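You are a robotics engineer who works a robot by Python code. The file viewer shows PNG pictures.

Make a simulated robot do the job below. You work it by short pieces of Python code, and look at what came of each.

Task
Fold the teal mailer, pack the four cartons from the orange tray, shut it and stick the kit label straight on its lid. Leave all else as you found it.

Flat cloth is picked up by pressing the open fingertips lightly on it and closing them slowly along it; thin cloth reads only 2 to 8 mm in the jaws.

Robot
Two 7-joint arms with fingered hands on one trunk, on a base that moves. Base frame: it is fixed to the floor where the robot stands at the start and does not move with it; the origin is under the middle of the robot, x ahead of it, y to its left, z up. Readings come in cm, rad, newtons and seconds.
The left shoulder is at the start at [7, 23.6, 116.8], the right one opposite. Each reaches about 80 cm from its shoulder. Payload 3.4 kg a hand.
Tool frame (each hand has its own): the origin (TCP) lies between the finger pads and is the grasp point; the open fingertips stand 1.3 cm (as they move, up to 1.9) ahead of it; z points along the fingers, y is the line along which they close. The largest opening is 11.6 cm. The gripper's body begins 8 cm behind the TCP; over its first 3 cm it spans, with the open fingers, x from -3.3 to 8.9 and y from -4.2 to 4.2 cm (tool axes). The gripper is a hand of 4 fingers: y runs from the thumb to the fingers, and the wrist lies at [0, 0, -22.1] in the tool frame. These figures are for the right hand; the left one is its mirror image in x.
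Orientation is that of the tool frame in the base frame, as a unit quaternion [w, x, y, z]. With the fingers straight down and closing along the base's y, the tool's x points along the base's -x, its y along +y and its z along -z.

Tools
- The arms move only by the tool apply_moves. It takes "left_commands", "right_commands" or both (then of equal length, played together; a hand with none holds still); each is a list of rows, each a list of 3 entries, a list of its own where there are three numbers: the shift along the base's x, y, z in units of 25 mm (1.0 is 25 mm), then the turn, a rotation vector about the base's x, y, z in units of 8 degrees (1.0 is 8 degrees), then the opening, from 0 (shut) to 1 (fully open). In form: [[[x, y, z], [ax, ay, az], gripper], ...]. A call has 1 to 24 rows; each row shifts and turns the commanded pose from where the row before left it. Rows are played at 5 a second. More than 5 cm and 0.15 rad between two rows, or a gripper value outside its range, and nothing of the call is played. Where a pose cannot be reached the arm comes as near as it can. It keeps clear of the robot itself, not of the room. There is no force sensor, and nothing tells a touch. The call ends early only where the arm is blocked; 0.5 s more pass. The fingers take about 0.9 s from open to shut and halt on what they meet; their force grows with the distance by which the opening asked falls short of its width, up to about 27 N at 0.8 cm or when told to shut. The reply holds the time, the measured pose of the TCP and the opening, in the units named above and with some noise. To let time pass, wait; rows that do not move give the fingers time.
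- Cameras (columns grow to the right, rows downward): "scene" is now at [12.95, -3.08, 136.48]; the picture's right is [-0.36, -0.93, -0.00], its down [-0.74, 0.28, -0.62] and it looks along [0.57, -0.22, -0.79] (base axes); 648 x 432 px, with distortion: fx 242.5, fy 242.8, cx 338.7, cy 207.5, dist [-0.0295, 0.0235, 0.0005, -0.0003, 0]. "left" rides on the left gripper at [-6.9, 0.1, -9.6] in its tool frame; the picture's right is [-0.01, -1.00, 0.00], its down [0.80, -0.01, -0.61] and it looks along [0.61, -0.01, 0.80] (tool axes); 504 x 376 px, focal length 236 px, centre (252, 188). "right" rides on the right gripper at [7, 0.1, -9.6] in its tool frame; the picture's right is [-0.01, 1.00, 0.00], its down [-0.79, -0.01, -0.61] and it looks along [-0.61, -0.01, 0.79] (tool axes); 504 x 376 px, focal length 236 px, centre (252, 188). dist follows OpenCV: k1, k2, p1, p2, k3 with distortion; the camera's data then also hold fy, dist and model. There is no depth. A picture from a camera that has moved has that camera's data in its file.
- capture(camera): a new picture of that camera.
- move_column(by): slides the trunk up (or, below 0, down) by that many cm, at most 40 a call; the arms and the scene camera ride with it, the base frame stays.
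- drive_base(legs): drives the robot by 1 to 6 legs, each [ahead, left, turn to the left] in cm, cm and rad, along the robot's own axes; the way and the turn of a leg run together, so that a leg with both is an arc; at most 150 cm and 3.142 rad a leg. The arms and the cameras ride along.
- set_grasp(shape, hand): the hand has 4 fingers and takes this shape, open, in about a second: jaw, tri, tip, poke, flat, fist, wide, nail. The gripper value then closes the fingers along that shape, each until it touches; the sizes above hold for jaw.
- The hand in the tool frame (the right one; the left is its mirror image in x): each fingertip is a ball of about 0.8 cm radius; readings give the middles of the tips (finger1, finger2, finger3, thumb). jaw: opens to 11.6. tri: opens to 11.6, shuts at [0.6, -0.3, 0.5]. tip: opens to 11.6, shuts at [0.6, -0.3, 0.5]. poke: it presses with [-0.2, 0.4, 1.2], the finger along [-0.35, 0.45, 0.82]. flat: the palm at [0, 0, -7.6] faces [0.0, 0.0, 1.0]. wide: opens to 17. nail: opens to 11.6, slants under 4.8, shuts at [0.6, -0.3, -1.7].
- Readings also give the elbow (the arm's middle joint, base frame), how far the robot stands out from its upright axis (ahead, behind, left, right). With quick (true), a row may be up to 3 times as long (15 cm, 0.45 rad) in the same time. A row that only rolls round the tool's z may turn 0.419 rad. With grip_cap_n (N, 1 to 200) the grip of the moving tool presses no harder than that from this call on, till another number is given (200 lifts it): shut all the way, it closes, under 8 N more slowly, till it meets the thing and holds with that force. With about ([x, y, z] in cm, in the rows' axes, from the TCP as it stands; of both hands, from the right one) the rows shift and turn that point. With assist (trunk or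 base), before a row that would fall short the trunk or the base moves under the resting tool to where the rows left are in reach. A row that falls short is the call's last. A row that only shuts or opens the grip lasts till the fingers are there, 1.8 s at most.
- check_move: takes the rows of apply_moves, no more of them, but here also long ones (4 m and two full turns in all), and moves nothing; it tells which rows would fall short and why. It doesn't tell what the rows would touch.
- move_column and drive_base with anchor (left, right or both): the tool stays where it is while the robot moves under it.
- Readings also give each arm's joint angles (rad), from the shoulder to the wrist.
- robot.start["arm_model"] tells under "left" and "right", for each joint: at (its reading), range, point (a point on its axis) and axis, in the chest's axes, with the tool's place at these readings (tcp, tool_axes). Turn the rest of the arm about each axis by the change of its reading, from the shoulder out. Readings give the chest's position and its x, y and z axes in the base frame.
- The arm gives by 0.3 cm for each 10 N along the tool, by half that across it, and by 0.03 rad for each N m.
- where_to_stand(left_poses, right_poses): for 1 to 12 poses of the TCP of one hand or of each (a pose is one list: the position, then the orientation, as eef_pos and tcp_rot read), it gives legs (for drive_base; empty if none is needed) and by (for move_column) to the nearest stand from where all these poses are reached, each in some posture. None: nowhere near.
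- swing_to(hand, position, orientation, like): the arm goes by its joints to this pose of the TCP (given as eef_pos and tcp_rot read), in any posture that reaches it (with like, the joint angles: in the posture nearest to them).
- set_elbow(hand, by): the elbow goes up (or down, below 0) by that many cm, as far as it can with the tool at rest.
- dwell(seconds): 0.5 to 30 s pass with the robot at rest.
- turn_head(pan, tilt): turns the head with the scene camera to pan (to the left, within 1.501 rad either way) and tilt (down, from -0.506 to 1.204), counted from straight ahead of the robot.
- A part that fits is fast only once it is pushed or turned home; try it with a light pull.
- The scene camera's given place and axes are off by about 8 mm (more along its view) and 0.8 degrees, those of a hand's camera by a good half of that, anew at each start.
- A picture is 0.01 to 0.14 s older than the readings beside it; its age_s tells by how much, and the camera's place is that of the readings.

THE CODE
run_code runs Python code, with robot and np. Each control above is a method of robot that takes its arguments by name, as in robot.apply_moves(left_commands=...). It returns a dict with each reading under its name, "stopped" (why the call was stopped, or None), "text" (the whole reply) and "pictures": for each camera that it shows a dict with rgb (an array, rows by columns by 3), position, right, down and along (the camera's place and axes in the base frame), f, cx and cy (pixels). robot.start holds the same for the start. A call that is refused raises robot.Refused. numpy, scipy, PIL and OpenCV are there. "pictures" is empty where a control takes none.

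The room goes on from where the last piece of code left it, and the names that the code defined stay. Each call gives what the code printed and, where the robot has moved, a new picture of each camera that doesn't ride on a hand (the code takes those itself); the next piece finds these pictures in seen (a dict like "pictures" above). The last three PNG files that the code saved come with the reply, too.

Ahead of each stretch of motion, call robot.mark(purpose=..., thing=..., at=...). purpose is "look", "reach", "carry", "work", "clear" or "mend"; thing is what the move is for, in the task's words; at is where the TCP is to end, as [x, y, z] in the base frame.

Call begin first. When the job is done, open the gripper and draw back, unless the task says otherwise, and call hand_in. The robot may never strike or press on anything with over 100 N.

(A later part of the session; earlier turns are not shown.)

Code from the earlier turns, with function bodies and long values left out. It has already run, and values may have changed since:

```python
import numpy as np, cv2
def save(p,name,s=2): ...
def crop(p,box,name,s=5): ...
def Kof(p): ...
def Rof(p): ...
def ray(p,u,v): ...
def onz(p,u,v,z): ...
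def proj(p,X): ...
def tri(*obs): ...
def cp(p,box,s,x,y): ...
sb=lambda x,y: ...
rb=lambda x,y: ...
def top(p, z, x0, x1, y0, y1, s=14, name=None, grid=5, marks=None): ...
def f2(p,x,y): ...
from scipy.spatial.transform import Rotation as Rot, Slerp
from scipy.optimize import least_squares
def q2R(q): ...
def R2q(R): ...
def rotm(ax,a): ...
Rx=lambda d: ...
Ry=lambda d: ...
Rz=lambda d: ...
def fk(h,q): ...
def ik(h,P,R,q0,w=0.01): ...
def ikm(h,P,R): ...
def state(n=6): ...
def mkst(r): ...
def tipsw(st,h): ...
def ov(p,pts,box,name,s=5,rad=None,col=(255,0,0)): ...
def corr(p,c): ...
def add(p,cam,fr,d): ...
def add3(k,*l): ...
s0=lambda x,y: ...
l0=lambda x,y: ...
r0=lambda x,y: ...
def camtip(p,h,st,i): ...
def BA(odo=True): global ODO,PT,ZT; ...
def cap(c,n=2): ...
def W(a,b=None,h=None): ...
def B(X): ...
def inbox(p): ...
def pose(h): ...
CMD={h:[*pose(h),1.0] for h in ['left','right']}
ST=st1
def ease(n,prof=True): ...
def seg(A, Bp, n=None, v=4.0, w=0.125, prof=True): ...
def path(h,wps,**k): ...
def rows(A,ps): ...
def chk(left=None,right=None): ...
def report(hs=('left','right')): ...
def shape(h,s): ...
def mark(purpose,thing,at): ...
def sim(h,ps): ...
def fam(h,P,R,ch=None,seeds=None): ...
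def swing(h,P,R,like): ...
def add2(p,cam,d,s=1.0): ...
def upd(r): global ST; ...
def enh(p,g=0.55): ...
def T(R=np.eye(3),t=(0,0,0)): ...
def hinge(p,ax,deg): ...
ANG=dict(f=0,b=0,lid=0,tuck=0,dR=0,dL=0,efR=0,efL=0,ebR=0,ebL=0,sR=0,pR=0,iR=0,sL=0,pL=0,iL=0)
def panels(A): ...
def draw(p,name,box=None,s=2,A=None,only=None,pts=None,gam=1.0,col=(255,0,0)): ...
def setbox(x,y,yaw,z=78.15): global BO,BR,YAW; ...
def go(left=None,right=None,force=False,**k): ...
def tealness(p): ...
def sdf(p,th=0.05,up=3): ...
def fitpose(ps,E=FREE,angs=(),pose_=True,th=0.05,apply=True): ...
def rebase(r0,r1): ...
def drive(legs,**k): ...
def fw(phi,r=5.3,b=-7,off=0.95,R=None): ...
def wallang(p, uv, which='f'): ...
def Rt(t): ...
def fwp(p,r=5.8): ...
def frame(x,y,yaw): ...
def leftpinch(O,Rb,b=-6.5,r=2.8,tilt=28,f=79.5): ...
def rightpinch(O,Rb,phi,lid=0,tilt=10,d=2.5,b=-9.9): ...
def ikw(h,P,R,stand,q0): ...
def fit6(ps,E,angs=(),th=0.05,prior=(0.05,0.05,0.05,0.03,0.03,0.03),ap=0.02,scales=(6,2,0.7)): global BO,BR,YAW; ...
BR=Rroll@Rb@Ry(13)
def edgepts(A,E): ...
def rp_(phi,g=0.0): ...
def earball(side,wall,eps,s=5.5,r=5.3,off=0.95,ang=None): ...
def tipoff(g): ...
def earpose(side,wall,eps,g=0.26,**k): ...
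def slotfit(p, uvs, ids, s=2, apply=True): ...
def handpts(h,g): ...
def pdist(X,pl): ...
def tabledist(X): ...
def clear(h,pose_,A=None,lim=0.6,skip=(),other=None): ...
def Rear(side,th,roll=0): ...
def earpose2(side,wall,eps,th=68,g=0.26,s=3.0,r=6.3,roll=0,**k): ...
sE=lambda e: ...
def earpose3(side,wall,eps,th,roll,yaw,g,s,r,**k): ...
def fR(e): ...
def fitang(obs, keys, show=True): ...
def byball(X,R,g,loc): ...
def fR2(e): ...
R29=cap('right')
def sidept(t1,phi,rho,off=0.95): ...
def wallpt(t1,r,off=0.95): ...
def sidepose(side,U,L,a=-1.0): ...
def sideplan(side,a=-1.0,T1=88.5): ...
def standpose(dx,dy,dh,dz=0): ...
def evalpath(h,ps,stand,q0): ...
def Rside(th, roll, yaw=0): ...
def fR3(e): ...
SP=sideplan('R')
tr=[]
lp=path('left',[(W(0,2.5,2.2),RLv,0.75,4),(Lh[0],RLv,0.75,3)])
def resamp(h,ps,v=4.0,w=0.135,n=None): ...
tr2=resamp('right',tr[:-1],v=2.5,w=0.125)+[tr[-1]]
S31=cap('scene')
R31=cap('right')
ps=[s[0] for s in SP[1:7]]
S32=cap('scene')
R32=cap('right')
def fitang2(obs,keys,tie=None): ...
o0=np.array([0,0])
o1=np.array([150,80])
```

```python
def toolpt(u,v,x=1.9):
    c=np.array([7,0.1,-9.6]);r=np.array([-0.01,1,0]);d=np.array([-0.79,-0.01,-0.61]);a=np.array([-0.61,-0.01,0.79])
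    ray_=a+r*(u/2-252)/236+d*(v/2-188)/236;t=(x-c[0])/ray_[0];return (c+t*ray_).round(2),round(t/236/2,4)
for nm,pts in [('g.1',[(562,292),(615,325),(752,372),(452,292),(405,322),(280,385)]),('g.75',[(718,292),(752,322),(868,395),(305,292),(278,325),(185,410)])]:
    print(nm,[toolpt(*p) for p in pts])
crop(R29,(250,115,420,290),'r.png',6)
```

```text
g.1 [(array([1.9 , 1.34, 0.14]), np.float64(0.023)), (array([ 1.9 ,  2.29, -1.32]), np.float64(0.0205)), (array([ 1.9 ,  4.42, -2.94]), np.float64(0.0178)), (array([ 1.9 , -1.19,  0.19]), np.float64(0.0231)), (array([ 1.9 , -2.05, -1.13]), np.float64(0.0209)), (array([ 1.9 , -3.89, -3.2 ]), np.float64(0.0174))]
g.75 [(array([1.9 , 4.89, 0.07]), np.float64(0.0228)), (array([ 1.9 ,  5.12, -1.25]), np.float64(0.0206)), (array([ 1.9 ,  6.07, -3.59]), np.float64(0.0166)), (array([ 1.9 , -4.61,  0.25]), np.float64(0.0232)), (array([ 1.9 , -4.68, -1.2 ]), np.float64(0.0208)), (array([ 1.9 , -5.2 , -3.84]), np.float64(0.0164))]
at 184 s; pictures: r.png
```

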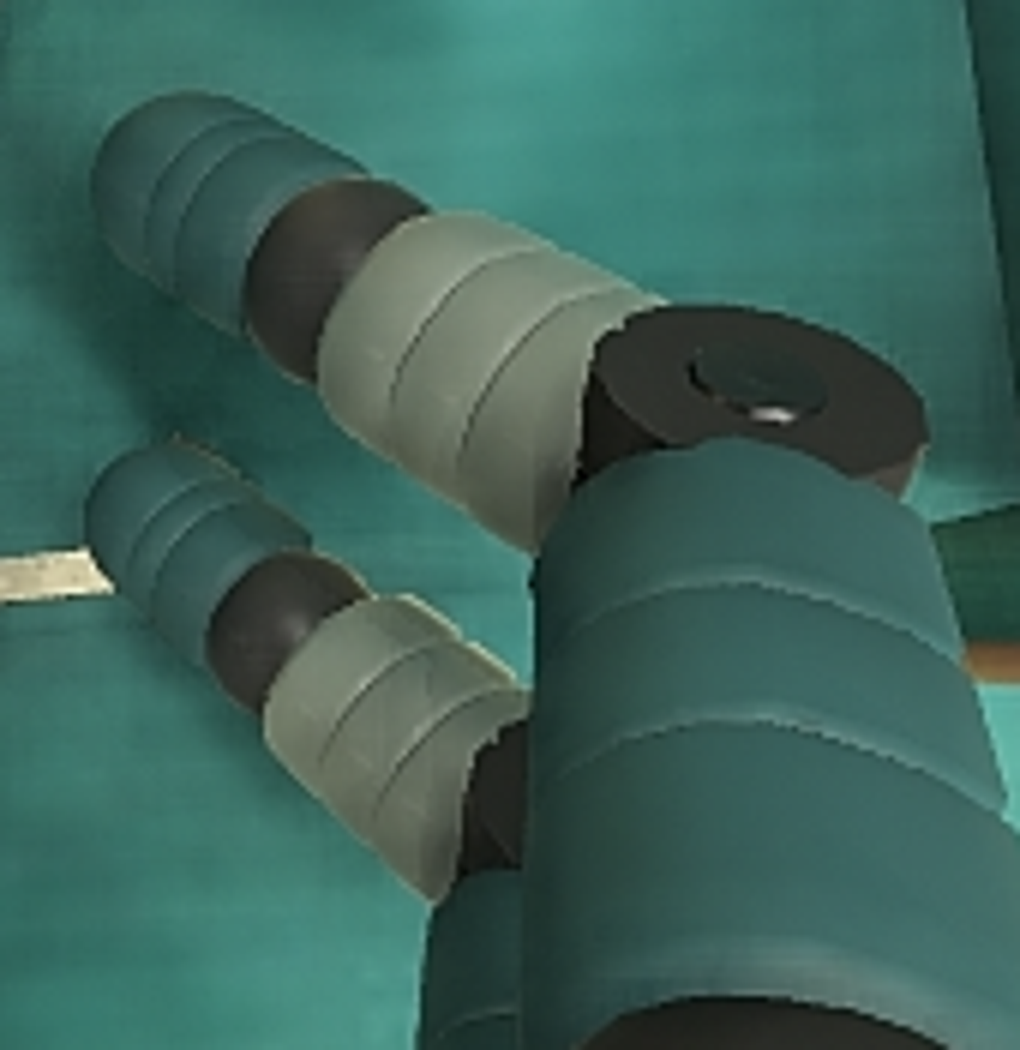

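```python
def Rsd(side,th):
    c,s=np.cos(np.radians(th)),np.sin(np.radians(th));sg=1 if side=='R' else -1
    x=np.array([-1.,0,0])*sg;z=np.array([0,sg*c,-s]);return np.c_[x,np.cross(z,x),z]
def sideat(side,p,th,g,loc,a):
    sg=-1 if side=='R' else 1;R=Rsd(side,th)
    return W(np.array([a,sg*(12.1+p[0]),p[1]])-R@np.array([0,loc[0],loc[1]])),BR@R,g
Cw=(-3.1,-1.1)
ps=[sideat('R',sidept(61.5,8.4,r),2,g,(tipoff(g),0.45),a) for r,g,a in [(5.3,0.6,-0.8),(5.1,0.45,-0.6),(5.0,0.3,-0.4),(5.1,0.15,-0.2),(5.4,0.03,0),(6.8,0.03,0)]]
ps+=[sideat('R',sidept(63,8.5,6.9),3,0.03,(-tipoff(0.03),0.45),0)]
pe=sideat('R',sidept(63.5,9,7.7,0),3,0.03,Cw,0)
ps+=seg(ps[-1],pe,3,prof=False)
for p in ps:print(B(p[0]).round(2),p[2])
mark('work','teal mailer: right inner panel',pe[0])
go(right=ps)
S33=cap('scene');R33=cap('right');ANG.update(sR=63.5,pR=4.5,iR=4.5)
draw(R33,'r.png',s=2,only=['sR','pR','iR','efR']);draw(S33,'s.png',box=(290,150,430,290),s=7,only=['sR','pR','iR'])
```

```text
[ -0.8 -19.4   7.7] 0.6
[ -0.6  -19.3    8.38] 0.45
[ -0.4  -19.24   9.15] 0.3
[ -0.2  -19.24  10.12] 0.15
[ -0.   -19.32  11.09] 0.03
[ -0.   -19.8   12.41] 0.03
[  0.   -19.38  14.65] 0.03
[  0.   -18.55  15.71] 0.03
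[ -0.   -17.71  16.77] 0.03
[  0.   -16.88  17.82] 0.03
t 186.1 chest [ -0.96 -37.95 116.75]
left box [0.05 2.4  1.57] err [-0.01 -0.11  0.92] [ 0.  -0.1  0.1] w 8.79 q [ 1.35  0.71 -1.75  1.64 -1.77  1.26  0.69] elb [ 39. -10. 111.]
   tips(box) [[-5.08, 4.3, 1.08], [-5.05, 0.51, 1.02], [5.12, 0.46, 1.09], [5.24, 4.36, 1.05]]
right box [  0.11 -16.86  18.  ] err [ 0.1  -0.05  0.18] [-0.1 -0.2 -0. ] w 0.36 q [ 0.22  0.85 -0.69  2.06  2.17 -0.49 -1.4 ] elb [ -2. -83.  98.]
   tips(box) [[-1.71, -16.5, 18.64], [1.98, -16.43, 18.7], [2.01, -16.6, 17.38], [-1.66, -16.62, 17.34]]
at 186 s; pictures: scene, r.png, s.png
```

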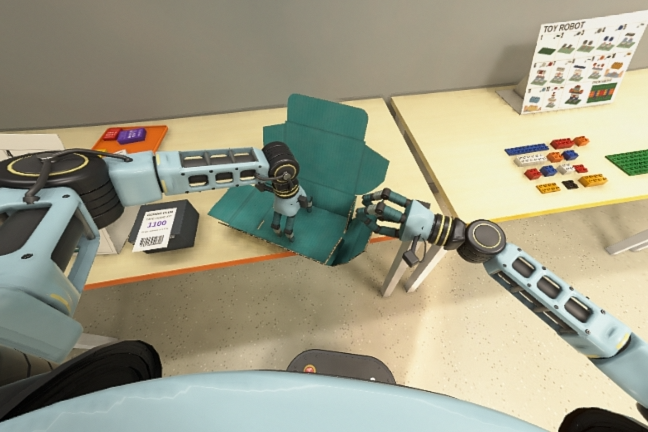

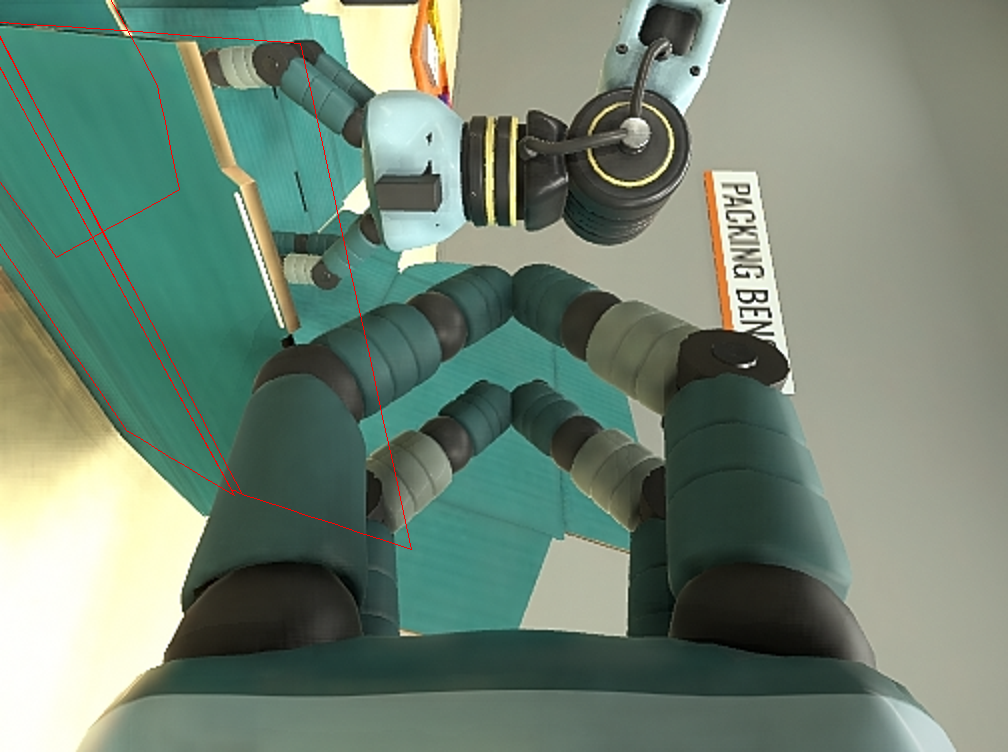

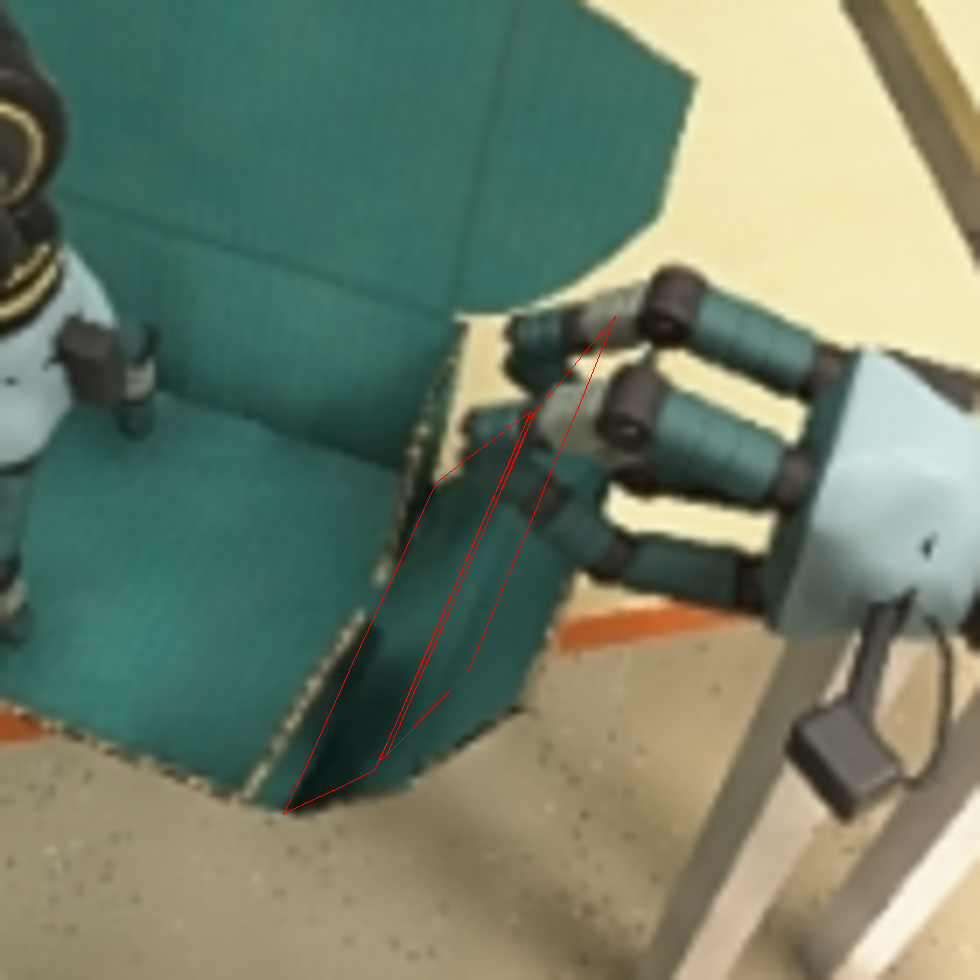

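```python
o2=np.array([290,150])
fitang2([(R33,186,42,'iR',1,2,o0),(S33,525,710,'iR',1,7,o2),(S33,410,785,'sR',1,7,o2)],['sR','pR'],{'iR':'pR'})
draw(R33,'r.png',s=2,only=['sR','pR','iR','efR']);draw(S33,'s.png',box=(290,150,430,290),s=7,only=['sR','pR','iR'])
P,R=pose('right');T=sidept(ANG['sR'],2*ANG['pR'],7.55,0);print(T,(R.T@(W(0,-12.1-T[0],T[1])-P)).round(2))
print(clear('right',(P,R,0.0),ANG,lim=1.5))
```

```text
{'sR': np.float64(53.5), 'pR': np.float64(7.7)} [ 0.1  3.8 -0.6 -0.7 -0.4  1. ]
[ 7.66756545 13.74573734] [ 0.13 -4.4  -2.68]
Traceback (most recent call last):
  File "code107", line 5, in <module>
    print(clear('right',(P,R,0.0),ANG,lim=1.5))
          ~~~~~^^^^^^^^^^^^^^^^^^^^^^^^^^^^^^^
  File "code79", line 25, in clear
    P,R,g=pose_[:3];pn={k:W(v) for k,v in panels(A or ANG).items() if not k.startswith('slot') and k not in skip};res=[]
                                          ~~~~~~^^^^^^^^^^
  File "code31", line 12, in panels
    F=hinge([-7.7,0,h],[0,1,0],A['f']);add('f',F,[(-7.7,-11.75),(-15.35,-11.75),(-15.35,-1.1),(-14.25,0),(-15.35,1.1),(-15.35,11.75),(-7.7,11.75)])
  File "code31", line 4, in hinge
    R=rotm(ax,np.radians(deg));p=np.array(p,float);return T(R,p-R@p)
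                                                          ~^^^^^^^^^
TypeError: 'numpy.ndarray' object is not callable
at 186 s; pictures: r.png, s.png
```

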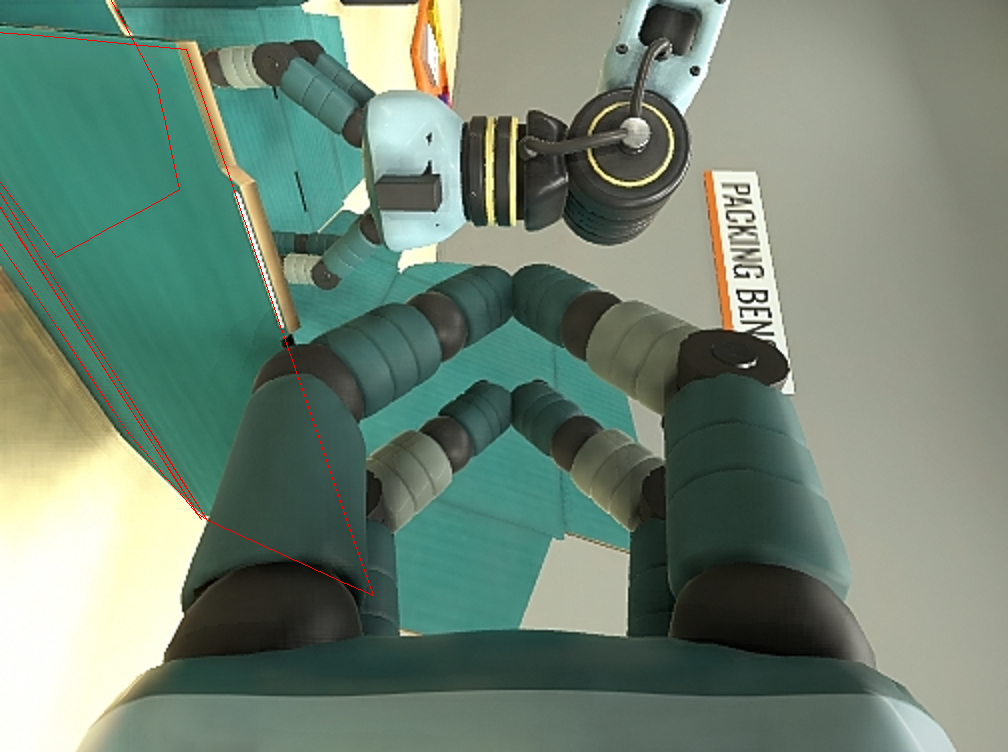

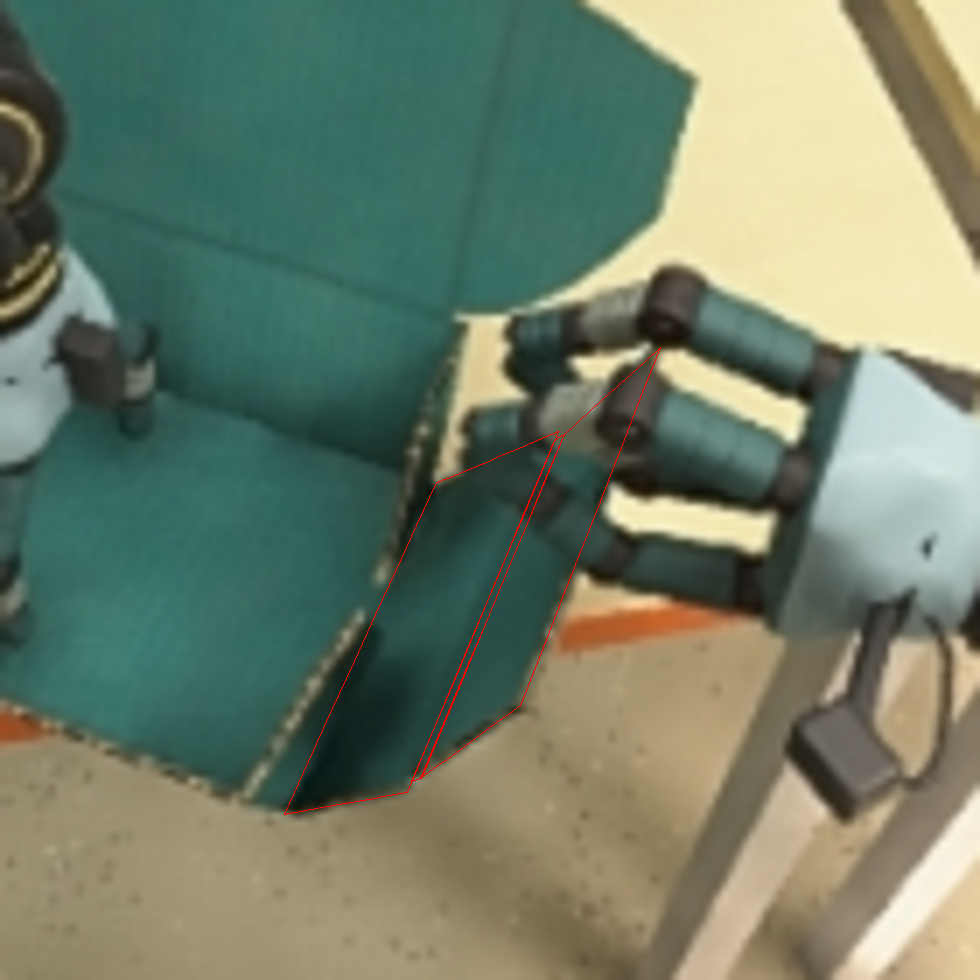

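```python
def T(R,p):
    M=np.eye(4);M[:3,:3]=R;M[:3,3]=p;return M
Cw=(-4.4,-2.7)
seq=[(52,26,4),(49.5,38,6),(47,51,9),(45,64,12)]
ps=[sideat('R',sidept(t1,ph,7.6,0),th,0.03,Cw,0) for t1,ph,th in seq]
for p in ps:print(B(p[0]).round(2))
go(right=ps)
S34=cap('scene');R34=cap('right');ANG.update(sR=45,pR=32,iR=32)
draw(R34,'r.png',s=2,only=['sR','pR','iR','efR']);draw(S34,'s.png',box=(290,150,430,290),s=7,only=['sR','pR','iR'])
```

```text
[  0.   -15.76  18.23]
[ -0.   -14.59  18.08]
[  0.   -13.2   17.63]
[  0.   -11.73  16.94]
t 187.5 chest [ -0.97 -37.92 116.79]
left box [0.14 2.43 1.41] err [ 0.08 -0.14  0.76] [-0.1 -0.1  0.1] w 8.66 q [ 1.35  0.71 -1.75  1.64 -1.77  1.26  0.69] elb [ 39. -10. 111.]
   tips(box) [[-5.03, 4.32, 1.08], [-4.96, 0.53, 0.86], [5.37, 0.6, 0.93], [5.35, 4.29, 0.91]]
right box [  0.18 -11.72  17.14] err [ 0.16 -0.09  0.2 ] [-0.3 -0.   0.1] w 0.32 q [ 0.67  0.84 -1.12  2.03  1.77 -0.31 -0.86] elb [  4. -85. 102.]
   tips(box) [[-1.76, -10.97, 18.04], [2.07, -11.13, 17.93], [2.07, -11.5, 16.17], [-1.68, -11.43, 16.13]]
at 188 s; pictures: scene, r.png, s.png
```

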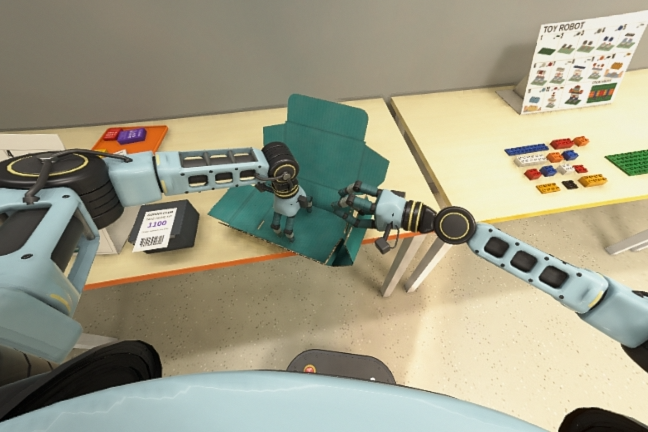

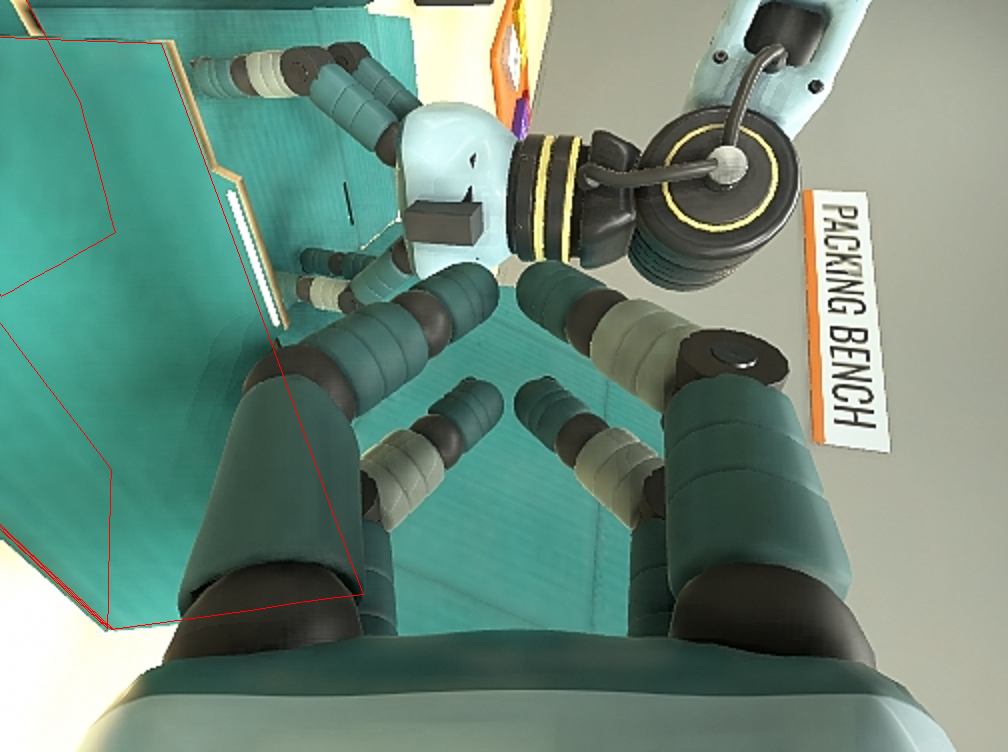

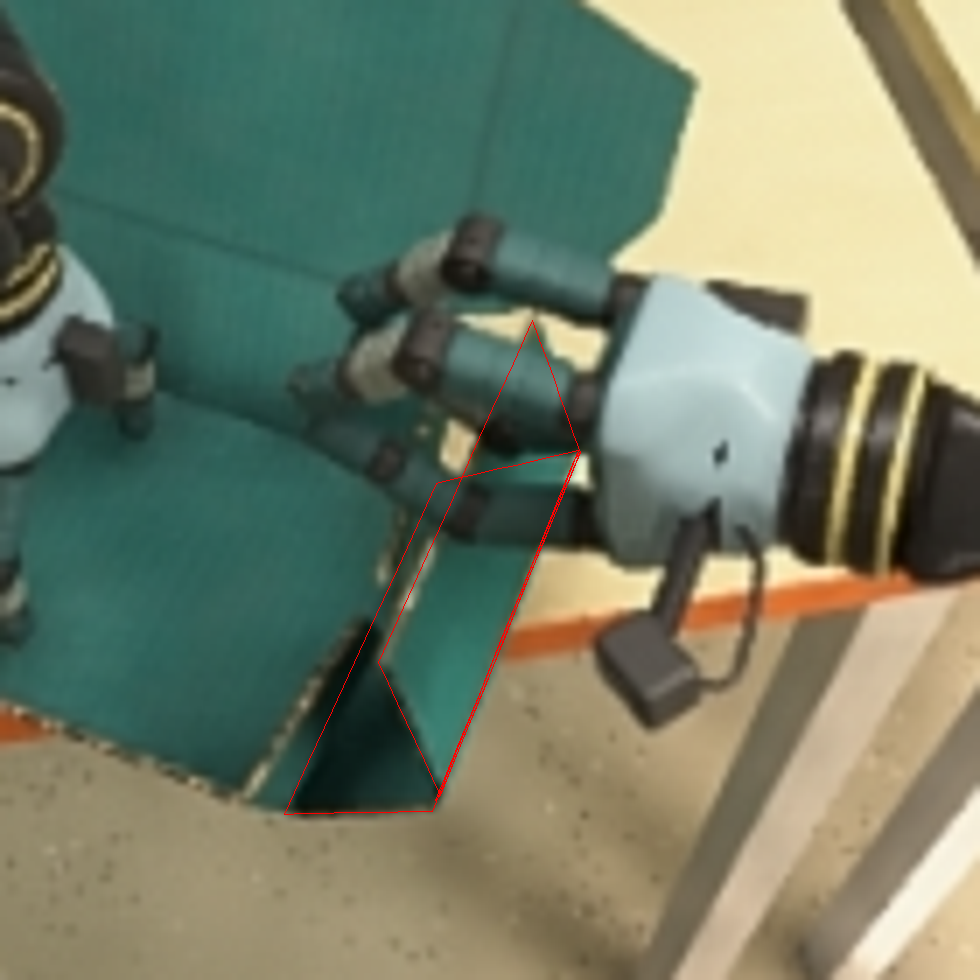

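```python
seq=[(42,76,16),(39,88,20),(36.5,100,24),(36.3,101,24),(36.3,101,24),(36.3,101,24),(35,85,24),(33,66,23),(32,48,22)]
ps=[sideat('R',sidept(t1,ph,7.6,0),th,0.03,Cw,0) for t1,ph,th in seq]
ps+=seg(ps[-1],sideat('R',(12.3,13.8),22,0.15,(0,0),-0.5),3,prof=False)
for p in ps:print(B(p[0]).round(2))
go(right=ps)
S35=cap('scene');R35=cap('right');ANG.update(sR=33,pR=25,iR=25)
draw(R35,'r.png',s=2,only=['sR','pR','iR','efR']);draw(S35,'s.png',box=(290,150,430,290),s=7,only=['sR','pR','iR'])
```

```text
[ -0.   -10.63  15.92]
[-0.   -9.63 14.69]
[ 0.   -8.64 13.3 ]
[-0.   -8.58 13.2 ]
[-0.   -8.58 13.2 ]
[-0.   -8.58 13.2 ]
[  0.   -10.57  14.47]
[  0.   -13.51  15.2 ]
[  0.   -16.25  15.08]
[ -0.17 -18.96  14.66]
[ -0.33 -21.68  14.23]
[ -0.5 -24.4  13.8]
t 190.5 chest [ -1.04 -37.85 116.8 ]
left box [0.1  2.37 1.44] err [ 0.   -0.16  0.79] [-0.  -0.2  0.1] w 8.93 q [ 1.35  0.71 -1.75  1.64 -1.78  1.26  0.69] elb [ 39. -10. 112.]
   tips(box) [[-5.09, 4.34, 0.98], [-5.0, 0.53, 0.86], [5.24, 0.47, 0.97], [5.27, 4.24, 0.97]]
right box [ -0.34 -24.37  13.87] err [ 0.14 -0.07  0.07] [-0.3  0.1 -0. ] w 1.68 q [ 0.48  1.27 -0.99  2.2   2.16 -0.42 -1.22] elb [ -4. -89. 108.]
   tips(box) [[-2.25, -23.36, 15.16], [1.52, -23.38, 15.16], [1.51, -24.51, 12.12], [-2.1, -24.57, 12.13]]
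at 190 s; pictures: scene, r.png, s.png
```

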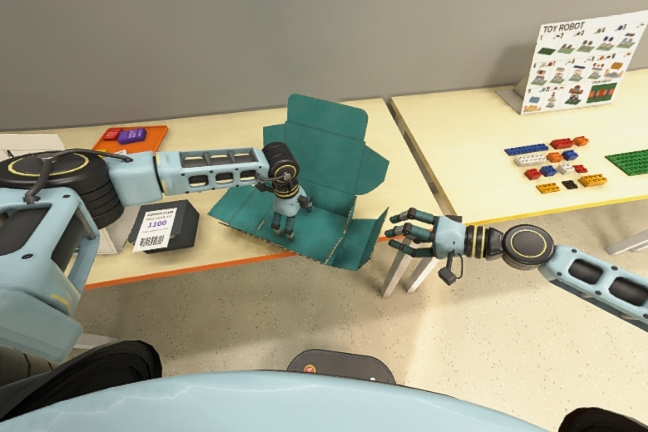

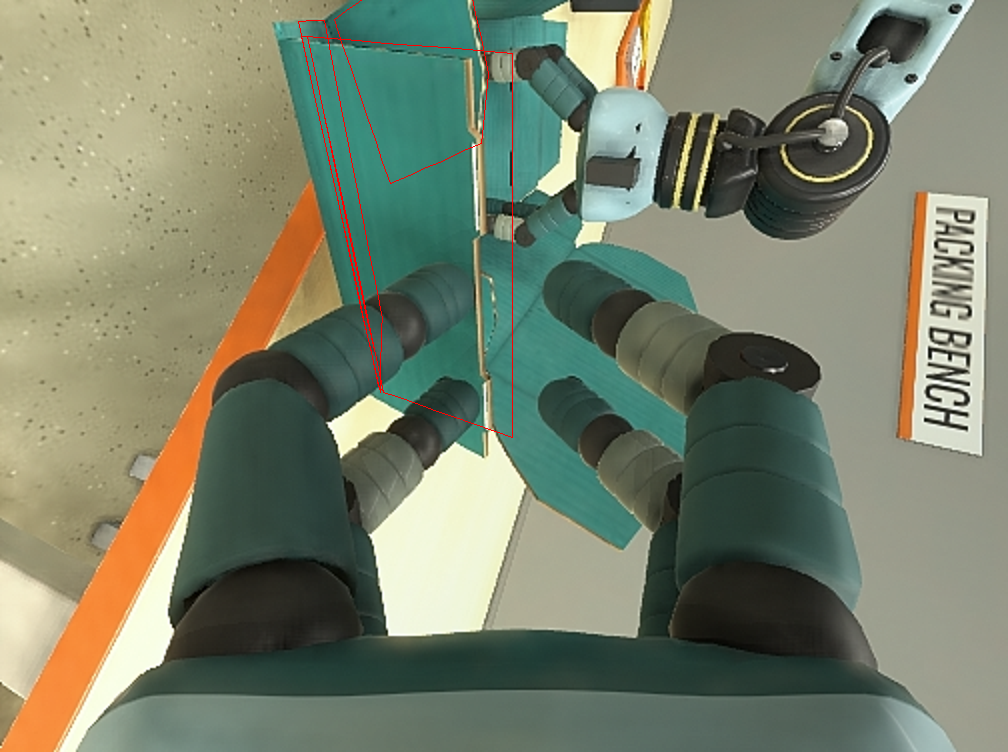

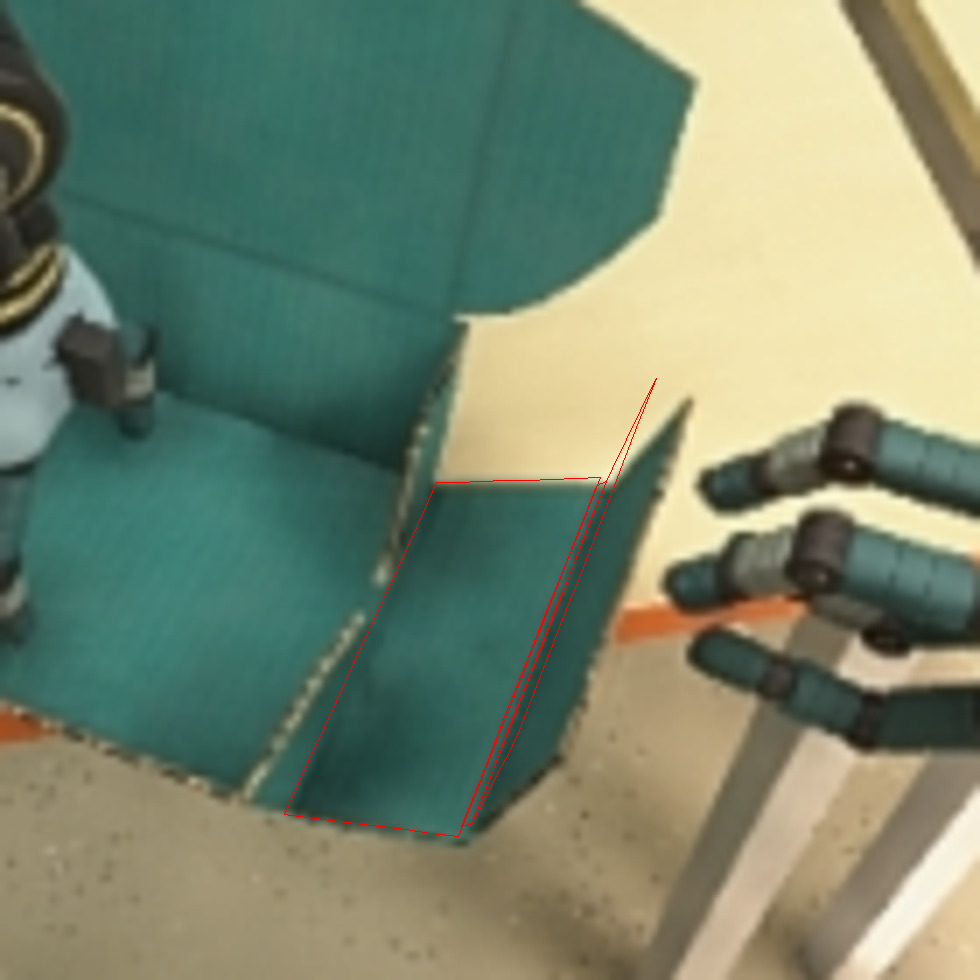

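```python
fitang2([(R35,276,24,'sR',1,2,o0),(R35,486,456,'iR',2,2,o0),(S35,560,762,'iR',1,7,o2),(S35,692,398,'iR',2,7,o2),(S35,463,846,'sR',1,7,o2)],['sR','pR'],{'iR':'pR'})
aS=-0.5
def byU(side,U,th,g,a): return sideat(side,U,th,g,(tipoff(g),0.45),a)
def rollplan(side,a,t0,p0):
    out=[]
    U0=sidept(t0,p0,5.5,1.25)
    out+=[(byU(side,(U0[0]+1.2,U0[1]+3.6),22,0.35,a),t0,p0),(byU(side,(U0[0]+0.9,U0[1]+1.4),22,0.55,a),t0,p0),(byU(side,U0,22,0.66,a),t0,p0)]
    for t1,ph in [(35,52),(42,59),(49,66),(56,72)]: out.append((byU(side,sidept(t1,ph,5.5),22,0.66,a),t1,ph))
    for t1,ph,r in [(64,75,4.0),(73,74,3.9),(81,73,3.8),(88.5,74,3.8)]: out.append((sidepose(side,sidept(t1,ph,5.5),wallpt(t1,r),a),t1,ph))
    for ph in [85,97,109,121,132,143,153,162,170,176]:
        out.append((sidepose(side,sidept(88.5,ph,np.interp(ph,[74,135,175],[5.5,4.3,4.4])),wallpt(88.5,np.interp(ph,[90,170],[3.8,3.2])),a),88.5,ph))
    return out
RP=rollplan('R',aS,ANG['sR'],2*ANG['pR']);Lh=tuple(CMD['left']);prev=tuple(CMD['right'])
for (p,t1,ph),s_ in zip(RP,sim('right',[r[0] for r in RP])):
    A=dict(ANG,sR=t1,pR=ph/2,iR=ph/2,efR=90,ebR=90)
    print(round(t1),round(ph),B(p[0]).round(1),round(p[2],2),'step',round(np.linalg.norm(p[0]-prev[0]),1),round(Rot.from_matrix(p[1]@prev[1].T).magnitude(),3),s_[0].round(2),round(s_[1],2),[c for c in clear('right',p,A,other=Lh,lim=0.3) if not(c[1].startswith('tip') and abs(c[0])<0.1)]);prev=p
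chk(None,[r[0] for r in RP])
```

```text
{'sR': np.float64(28.2), 'pR': np.float64(23.6)} [ 0.7 -1.2 -0.8 -1.   0.2 -0.6 -0.1  0.9  0.6  0.1]
28 47 [ -0.5 -24.7  10.2] 0.35 step 3.6 0.0 [ 1.73  1.88 -2.52  2.28  2.86 -0.35 -2.07] 0.0 []
28 47 [ -0.5 -24.8   6.9] 0.55 step 3.3 0.0 [ 1.73  1.79 -2.57  2.24  2.86 -0.3  -2.07] 0.36 []
28 47 [ -0.5 -24.1   4.9] 0.66 step 2.1 0.0 [ 1.71  1.69 -2.57  2.22  2.86 -0.23 -2.03] 0.63 []
35 52 [ -0.5 -22.2   6.2] 0.66 step 2.3 0.0 [ 1.75  1.64 -2.57  2.25  2.86 -0.17 -1.98] 0.58 [(0.11, 'tipc+', 'iR'), (0.11, 'tipo+', 'iR')]
42 59 [ -0.5 -20.1   7.2] 0.66 step 2.3 0.0 [-0.65  1.32 -0.16  2.2   2.86 -0.22 -2.1 ] 0.01 [(0.1, 'tipc+', 'iR'), (0.1, 'tipo+', 'iR')]
49 66 [ -0.5 -18.    7.7] 0.66 step 2.2 0.0 [-0.38  1.33 -0.4   2.2   2.8  -0.15 -2.  ] 0.0 []
56 72 [ -0.5 -16.    7.8] 0.66 step 2.0 0.0 [-0.08  1.32 -0.68  2.19  2.72 -0.1  -1.9 ] 0.0 []
64 75 [ -0.5 -13.7   7.6] 0.66 step 2.2 0.071 [-0.05  1.19 -0.7   2.13  2.69 -0.13 -1.93] 0.0 [(0.13, 'tipc-', 'sR'), (0.13, 'tipo-', 'sR')]
73 74 [ -0.5 -12.5   7.7] 0.67 step 1.2 0.139 [-0.2   0.98 -0.4   2.19  1.28 -0.42 -0.6 ] 0.0 [(0.12, 'tipc-', 'sR'), (0.12, 'tipo-', 'sR')]
81 73 [ -0.5 -11.4   7.7] 0.68 step 1.1 0.122 [-0.11  0.9  -0.42  2.21  1.05 -0.65 -0.37] 0.0 [(0.12, 'tipc-', 'sR'), (0.12, 'tipo-', 'sR')]
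88 74 [ -0.5 -10.4   7.5] 0.67 step 1.1 0.141 [ 0.04  0.82 -0.48  2.21  0.92 -0.89 -0.23] 0.0 [(0.11, 'tipc-', 'sR'), (0.11, 'tipo-', 'sR')]
88 85 [ -0.5 -10.3   7. ] 0.62 step 0.5 0.099 [ 0.12  0.78 -0.53  2.2   0.87 -1.03 -0.17] 0.0 [(0.11, 'tipc-', 'sR'), (0.11, 'tipo-', 'sR')]
88 97 [ -0.5 -10.2   6.4] 0.56 step 0.6 0.098 [ 0.2   0.74 -0.58  2.17  0.84 -1.17 -0.13] 0.0 [(0.11, 'tipc-', 'sR'), (0.11, 'tipo-', 'sR')]
88 109 [ -0.5 -10.3   5.9] 0.5 step 0.6 0.087 [ 0.27  0.71 -0.62  2.15  0.82 -1.28 -0.1 ] 0.0 [(0.11, 'tipc-', 'sR'), (0.11, 'tipo-', 'sR')]
88 121 [ -0.5 -10.4   5.4] 0.44 step 0.5 0.076 [ 0.32  0.68 -0.66  2.12  0.81 -1.37 -0.08] 0.0 [(0.11, 'tipc-', 'sR'), (0.11, 'tipo-', 'sR')]
88 132 [ -0.5 -10.7   5. ] 0.37 step 0.5 0.058 [ 0.36  0.66 -0.69  2.09  0.8  -1.43 -0.07] 0.0 [(0.11, 'tipc-', 'sR'), (0.11, 'tipo-', 'sR')]
88 143 [ -0.5 -10.9   4.6] 0.31 step 0.4 0.075 [ 0.4   0.62 -0.72  2.06  0.79 -1.51 -0.05] 0.0 [(0.11, 'tipc-', 'sR'), (0.11, 'tipo-', 'sR')]
88 153 [ -0.5 -11.1   4.2] 0.25 step 0.4 0.074 [ 0.45  0.59 -0.75  2.02  0.78 -1.59 -0.04] 0.0 [(0.11, 'tipc-', 'sR'), (0.11, 'tipo-', 'sR')]
88 162 [ -0.5 -11.3   4. ] 0.2 step 0.4 0.062 [ 0.49  0.56 -0.78  1.99  0.78 -1.65 -0.03] 0.0 [(0.1, 'tipc+', 'iR'), (0.1, 'tipo+', 'iR'), (0.11, 'tipc-', 'sR'), (0.11, 'tipo-', 'sR')]
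88 170 [ -0.5 -11.6   3.8] 0.15 step 0.3 0.05 [ 0.51  0.54 -0.8   1.96  0.78 -1.7  -0.02] 0.0 [(0.1, 'tipc+', 'iR'), (0.1, 'tipo+', 'iR'), (0.11, 'tipc-', 'sR'), (0.11, 'tipo-', 'sR')]
88 176 [ -0.5 -11.8   3.7] 0.11 step 0.2 0.046 [ 0.54  0.52 -0.82  1.94  0.78 -1.74 -0.02] 0.0 [(0.11, 'tipc+', 'iR'), (0.11, 'tipc-', 'sR'), (0.11, 'tipo+', 'iR'), (0.11, 'tipo-', 'sR')]
check: every row is in reach
right fingertips at the last pose, as now bent (base frame): [[40.3, -45.8, 81.7], [43.4, -47.9, 81.7], [41.5, -50.6, 81.3], [38.5, -48.5, 81.3]]
at 190 s; pictures: scene
```

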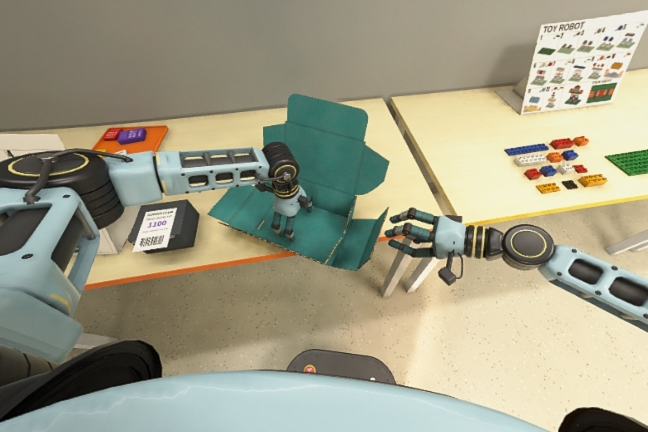

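```python
for seed in [[-0.2,0.8,-0.3,2.2,1.9,-0.6,-1.1],[-0.4,0.5,-0.1,2.2,1.7,-0.9,-1.0]]:
    q,e,a,pts=ikw('right',CMD['right'][0],CMD['right'][1],standpose(0,0,0),seed);print(q.round(2),pts[3].round(0))
    Q,E=evalpath('right',[r[0] for r in RP],standpose(0,0,0),q);print(E);print(Q[::2].round(2))
```

```text
[-0.07  0.96 -0.33  2.18  1.76 -0.74 -1.01] [ -8. -84. 100.]
0.0016882055474747367
[[-0.1   0.91 -0.36  2.1   1.77 -0.74 -1.14]
 [-0.1   0.8  -0.42  1.95  1.78 -0.75 -1.3 ]
 [ 0.01  0.75 -0.52  1.99  1.61 -0.73 -1.1 ]
 [ 0.12  0.64 -0.61  1.95  1.46 -0.72 -0.96]
 [ 0.2   0.53 -0.67  1.92  1.24 -0.79 -0.77]
 [ 0.38  0.42 -0.77  1.91  0.94 -1.07 -0.45]
 [ 0.5   0.35 -0.85  1.86  0.84 -1.27 -0.33]
 [ 0.58  0.29 -0.91  1.79  0.79 -1.42 -0.27]
 [ 0.65  0.24 -0.96  1.72  0.77 -1.53 -0.23]
 [ 0.71  0.17 -1.    1.63  0.75 -1.64 -0.2 ]
 [ 0.75  0.13 -1.03  1.57  0.75 -1.71 -0.19]]
[-0.17  0.65 -0.12  2.18  1.55 -1.03 -0.97] [ -8. -78.  95.]
0.0011297693020462297
[[-0.2   0.62 -0.15  2.1   1.57 -1.01 -1.1 ]
 [-0.21  0.55 -0.2   1.95  1.57 -0.98 -1.27]
 [-0.11  0.51 -0.29  1.99  1.44 -0.96 -1.11]
 [-0.02  0.42 -0.39  1.95  1.32 -0.95 -1.02]
 [ 0.07  0.34 -0.47  1.92  1.14 -0.99 -0.87]
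 [ 0.24  0.26 -0.6   1.91  0.84 -1.22 -0.58]
 [ 0.36  0.21 -0.68  1.86  0.72 -1.39 -0.46]
 [ 0.45  0.16 -0.75  1.79  0.66 -1.53 -0.39]
 [ 0.51  0.12 -0.8   1.72  0.62 -1.63 -0.35]
 [ 0.58  0.07 -0.85  1.63  0.58 -1.73 -0.32]
 [ 0.62  0.04 -0.88  1.57  0.57 -1.8  -0.31]]
at 190 s; pictures: none, as the robot has not moved
```

```python
mark('work','teal mailer: right side wall',RP[10][0][0])
upd(robot.set_elbow(hand='right',by=-8));print(ST['right_q'].round(2))
go(right=[r[0] for r in RP[:11]])
S36=cap('scene');R36=cap('right');ANG.update(sR=88.5,pR=37,iR=37,efR=90,ebR=90)
L36=cap('left')
draw(R36,'r.png',s=2,only=['sR','pR','iR','efR','ebR','f']);draw(S36,'s.png',box=(270,150,410,290),s=7,only=['sR','pR','iR','efR','ebR','f','b']);draw(L36,'l.png',s=2)
```

```text
[-0.04  0.99 -0.36  2.19  1.76 -0.72 -1.  ]
t 194.7 chest [ -0.93 -37.99 116.82]
left box [0.07 2.29 1.42] err [-0.06 -0.21  0.77] [-0.   0.1  0.1] w 8.59 q [ 1.35  0.71 -1.75  1.64 -1.77  1.26  0.69] elb [ 39. -10. 112.]
   tips(box) [[-5.12, 4.26, 0.99], [-5.02, 0.45, 0.88], [5.1, 0.43, 0.98], [5.29, 4.19, 0.96]]
right box [ -0.36 -10.39   7.76] err [ 0.12 -0.08  0.28] [-0.1 -0.3 -0.1] w 8.03 q [ 0.44  0.47 -0.84  1.92  0.96 -1.03 -0.39] elb [  7. -77.  94.]
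   tips(box) [[-2.25, -6.86, 11.07], [1.49, -6.79, 11.03], [1.63, -13.11, 3.79], [-2.23, -13.14, 3.75]]
at 195 s; pictures: scene, r.png, s.png, l.png
```

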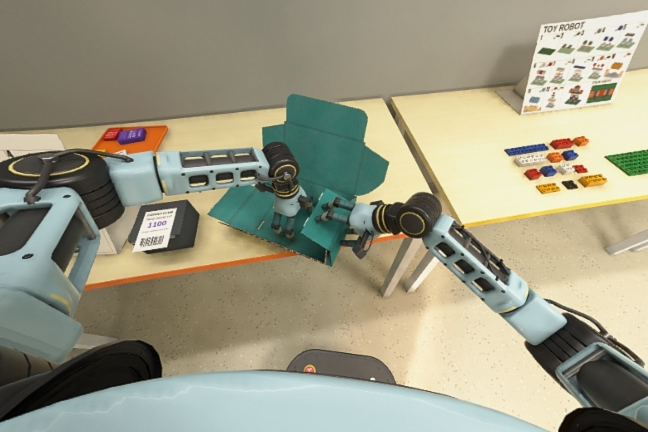

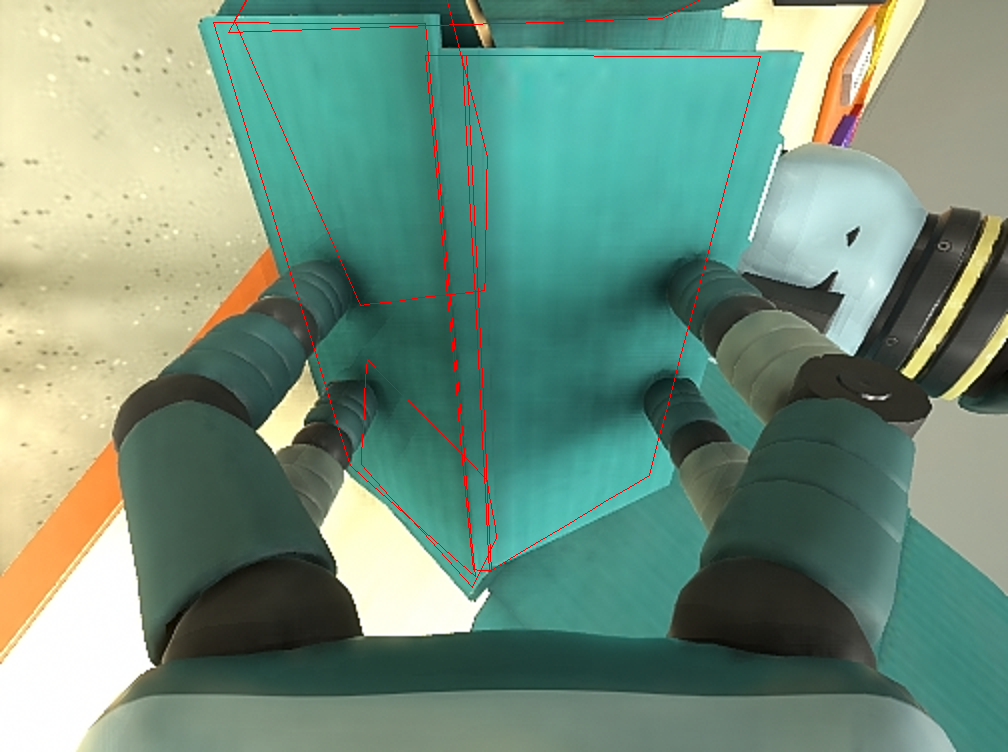

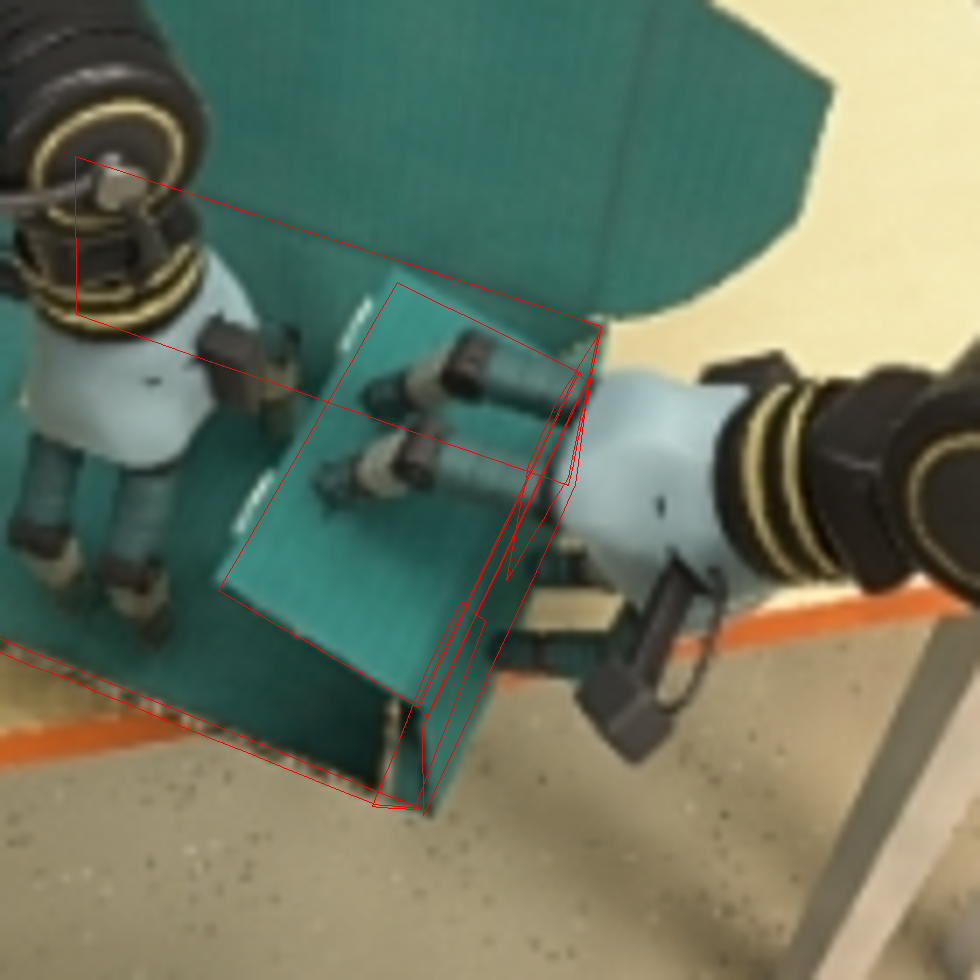

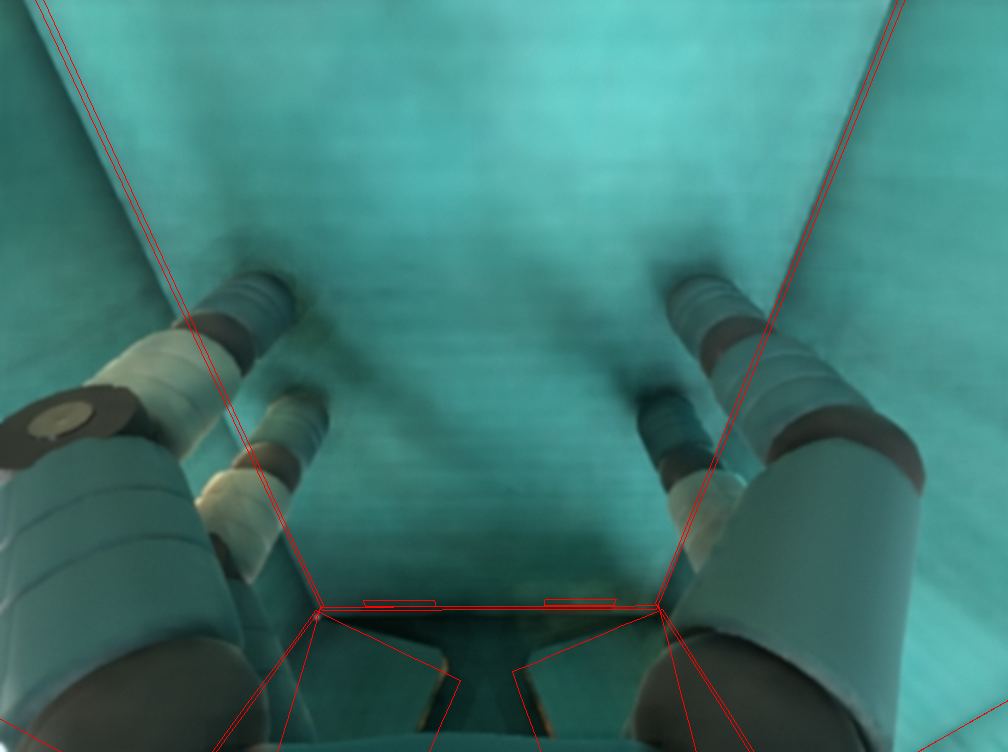

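```python
fitang2([(L36,443,658,'efR',1,2,o0),(S36,380,792,'f',1,7,np.array([270,150]))],['f','efR'])
fitang2([(L36,528,658,'ebR',1,2,o0),(S36,603,322,'b',1,7,np.array([270,150]))],['b','ebR'])
mark('work','teal mailer: right inner panel',RP[-1][0][0])
go(right=[r[0] for r in RP[11:16]])
S37=cap('scene');R37=cap('right');ANG.update(sR=88.5,pR=66,iR=66)
L37=cap('left')
draw(R37,'r.png',s=2,only=['sR','pR','iR','efR','ebR','f']);draw(S37,'s.png',box=(270,150,410,290),s=7,only=['sR','pR','iR','efR','ebR','f','b']);draw(L37,'l.png',s=2)
```

```text
{'f': np.float64(65.2), 'efR': np.float64(108.5)} [ 1.  -0.6 -1.1  2.8]
{'b': np.float64(65.7), 'ebR': np.float64(107.0)} [-0.1 -0.   0.4 -0.2]
t 196.3 chest [ -1.25 -37.93 116.8 ]
left box [-0.01  2.3   1.32] err [-0.13 -0.16  0.67] [ 0.3 -0.1 -0. ] w 8.76 q [ 1.35  0.7  -1.75  1.63 -1.77  1.27  0.68] elb [ 39. -10. 111.]
   tips(box) [[-5.2, 4.27, 0.89], [-5.11, 0.46, 0.76], [5.26, 0.38, 0.7], [5.24, 4.23, 0.8]]
right box [ -0.46 -10.39   6.89] err [0.19 0.2  1.9 ] [ 2.7 -2.8  0. ] w 5.15 q [ 0.65  0.32 -0.96  1.81  0.84 -1.4  -0.21] elb [ 13. -74.  97.]
   tips(box) [[-2.43, -6.27, 8.85], [1.35, -6.3, 8.79], [1.47, -12.46, 5.44], [-2.32, -12.75, 5.05]]
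at 196 s; pictures: scene, r.png, s.png, l.png
```

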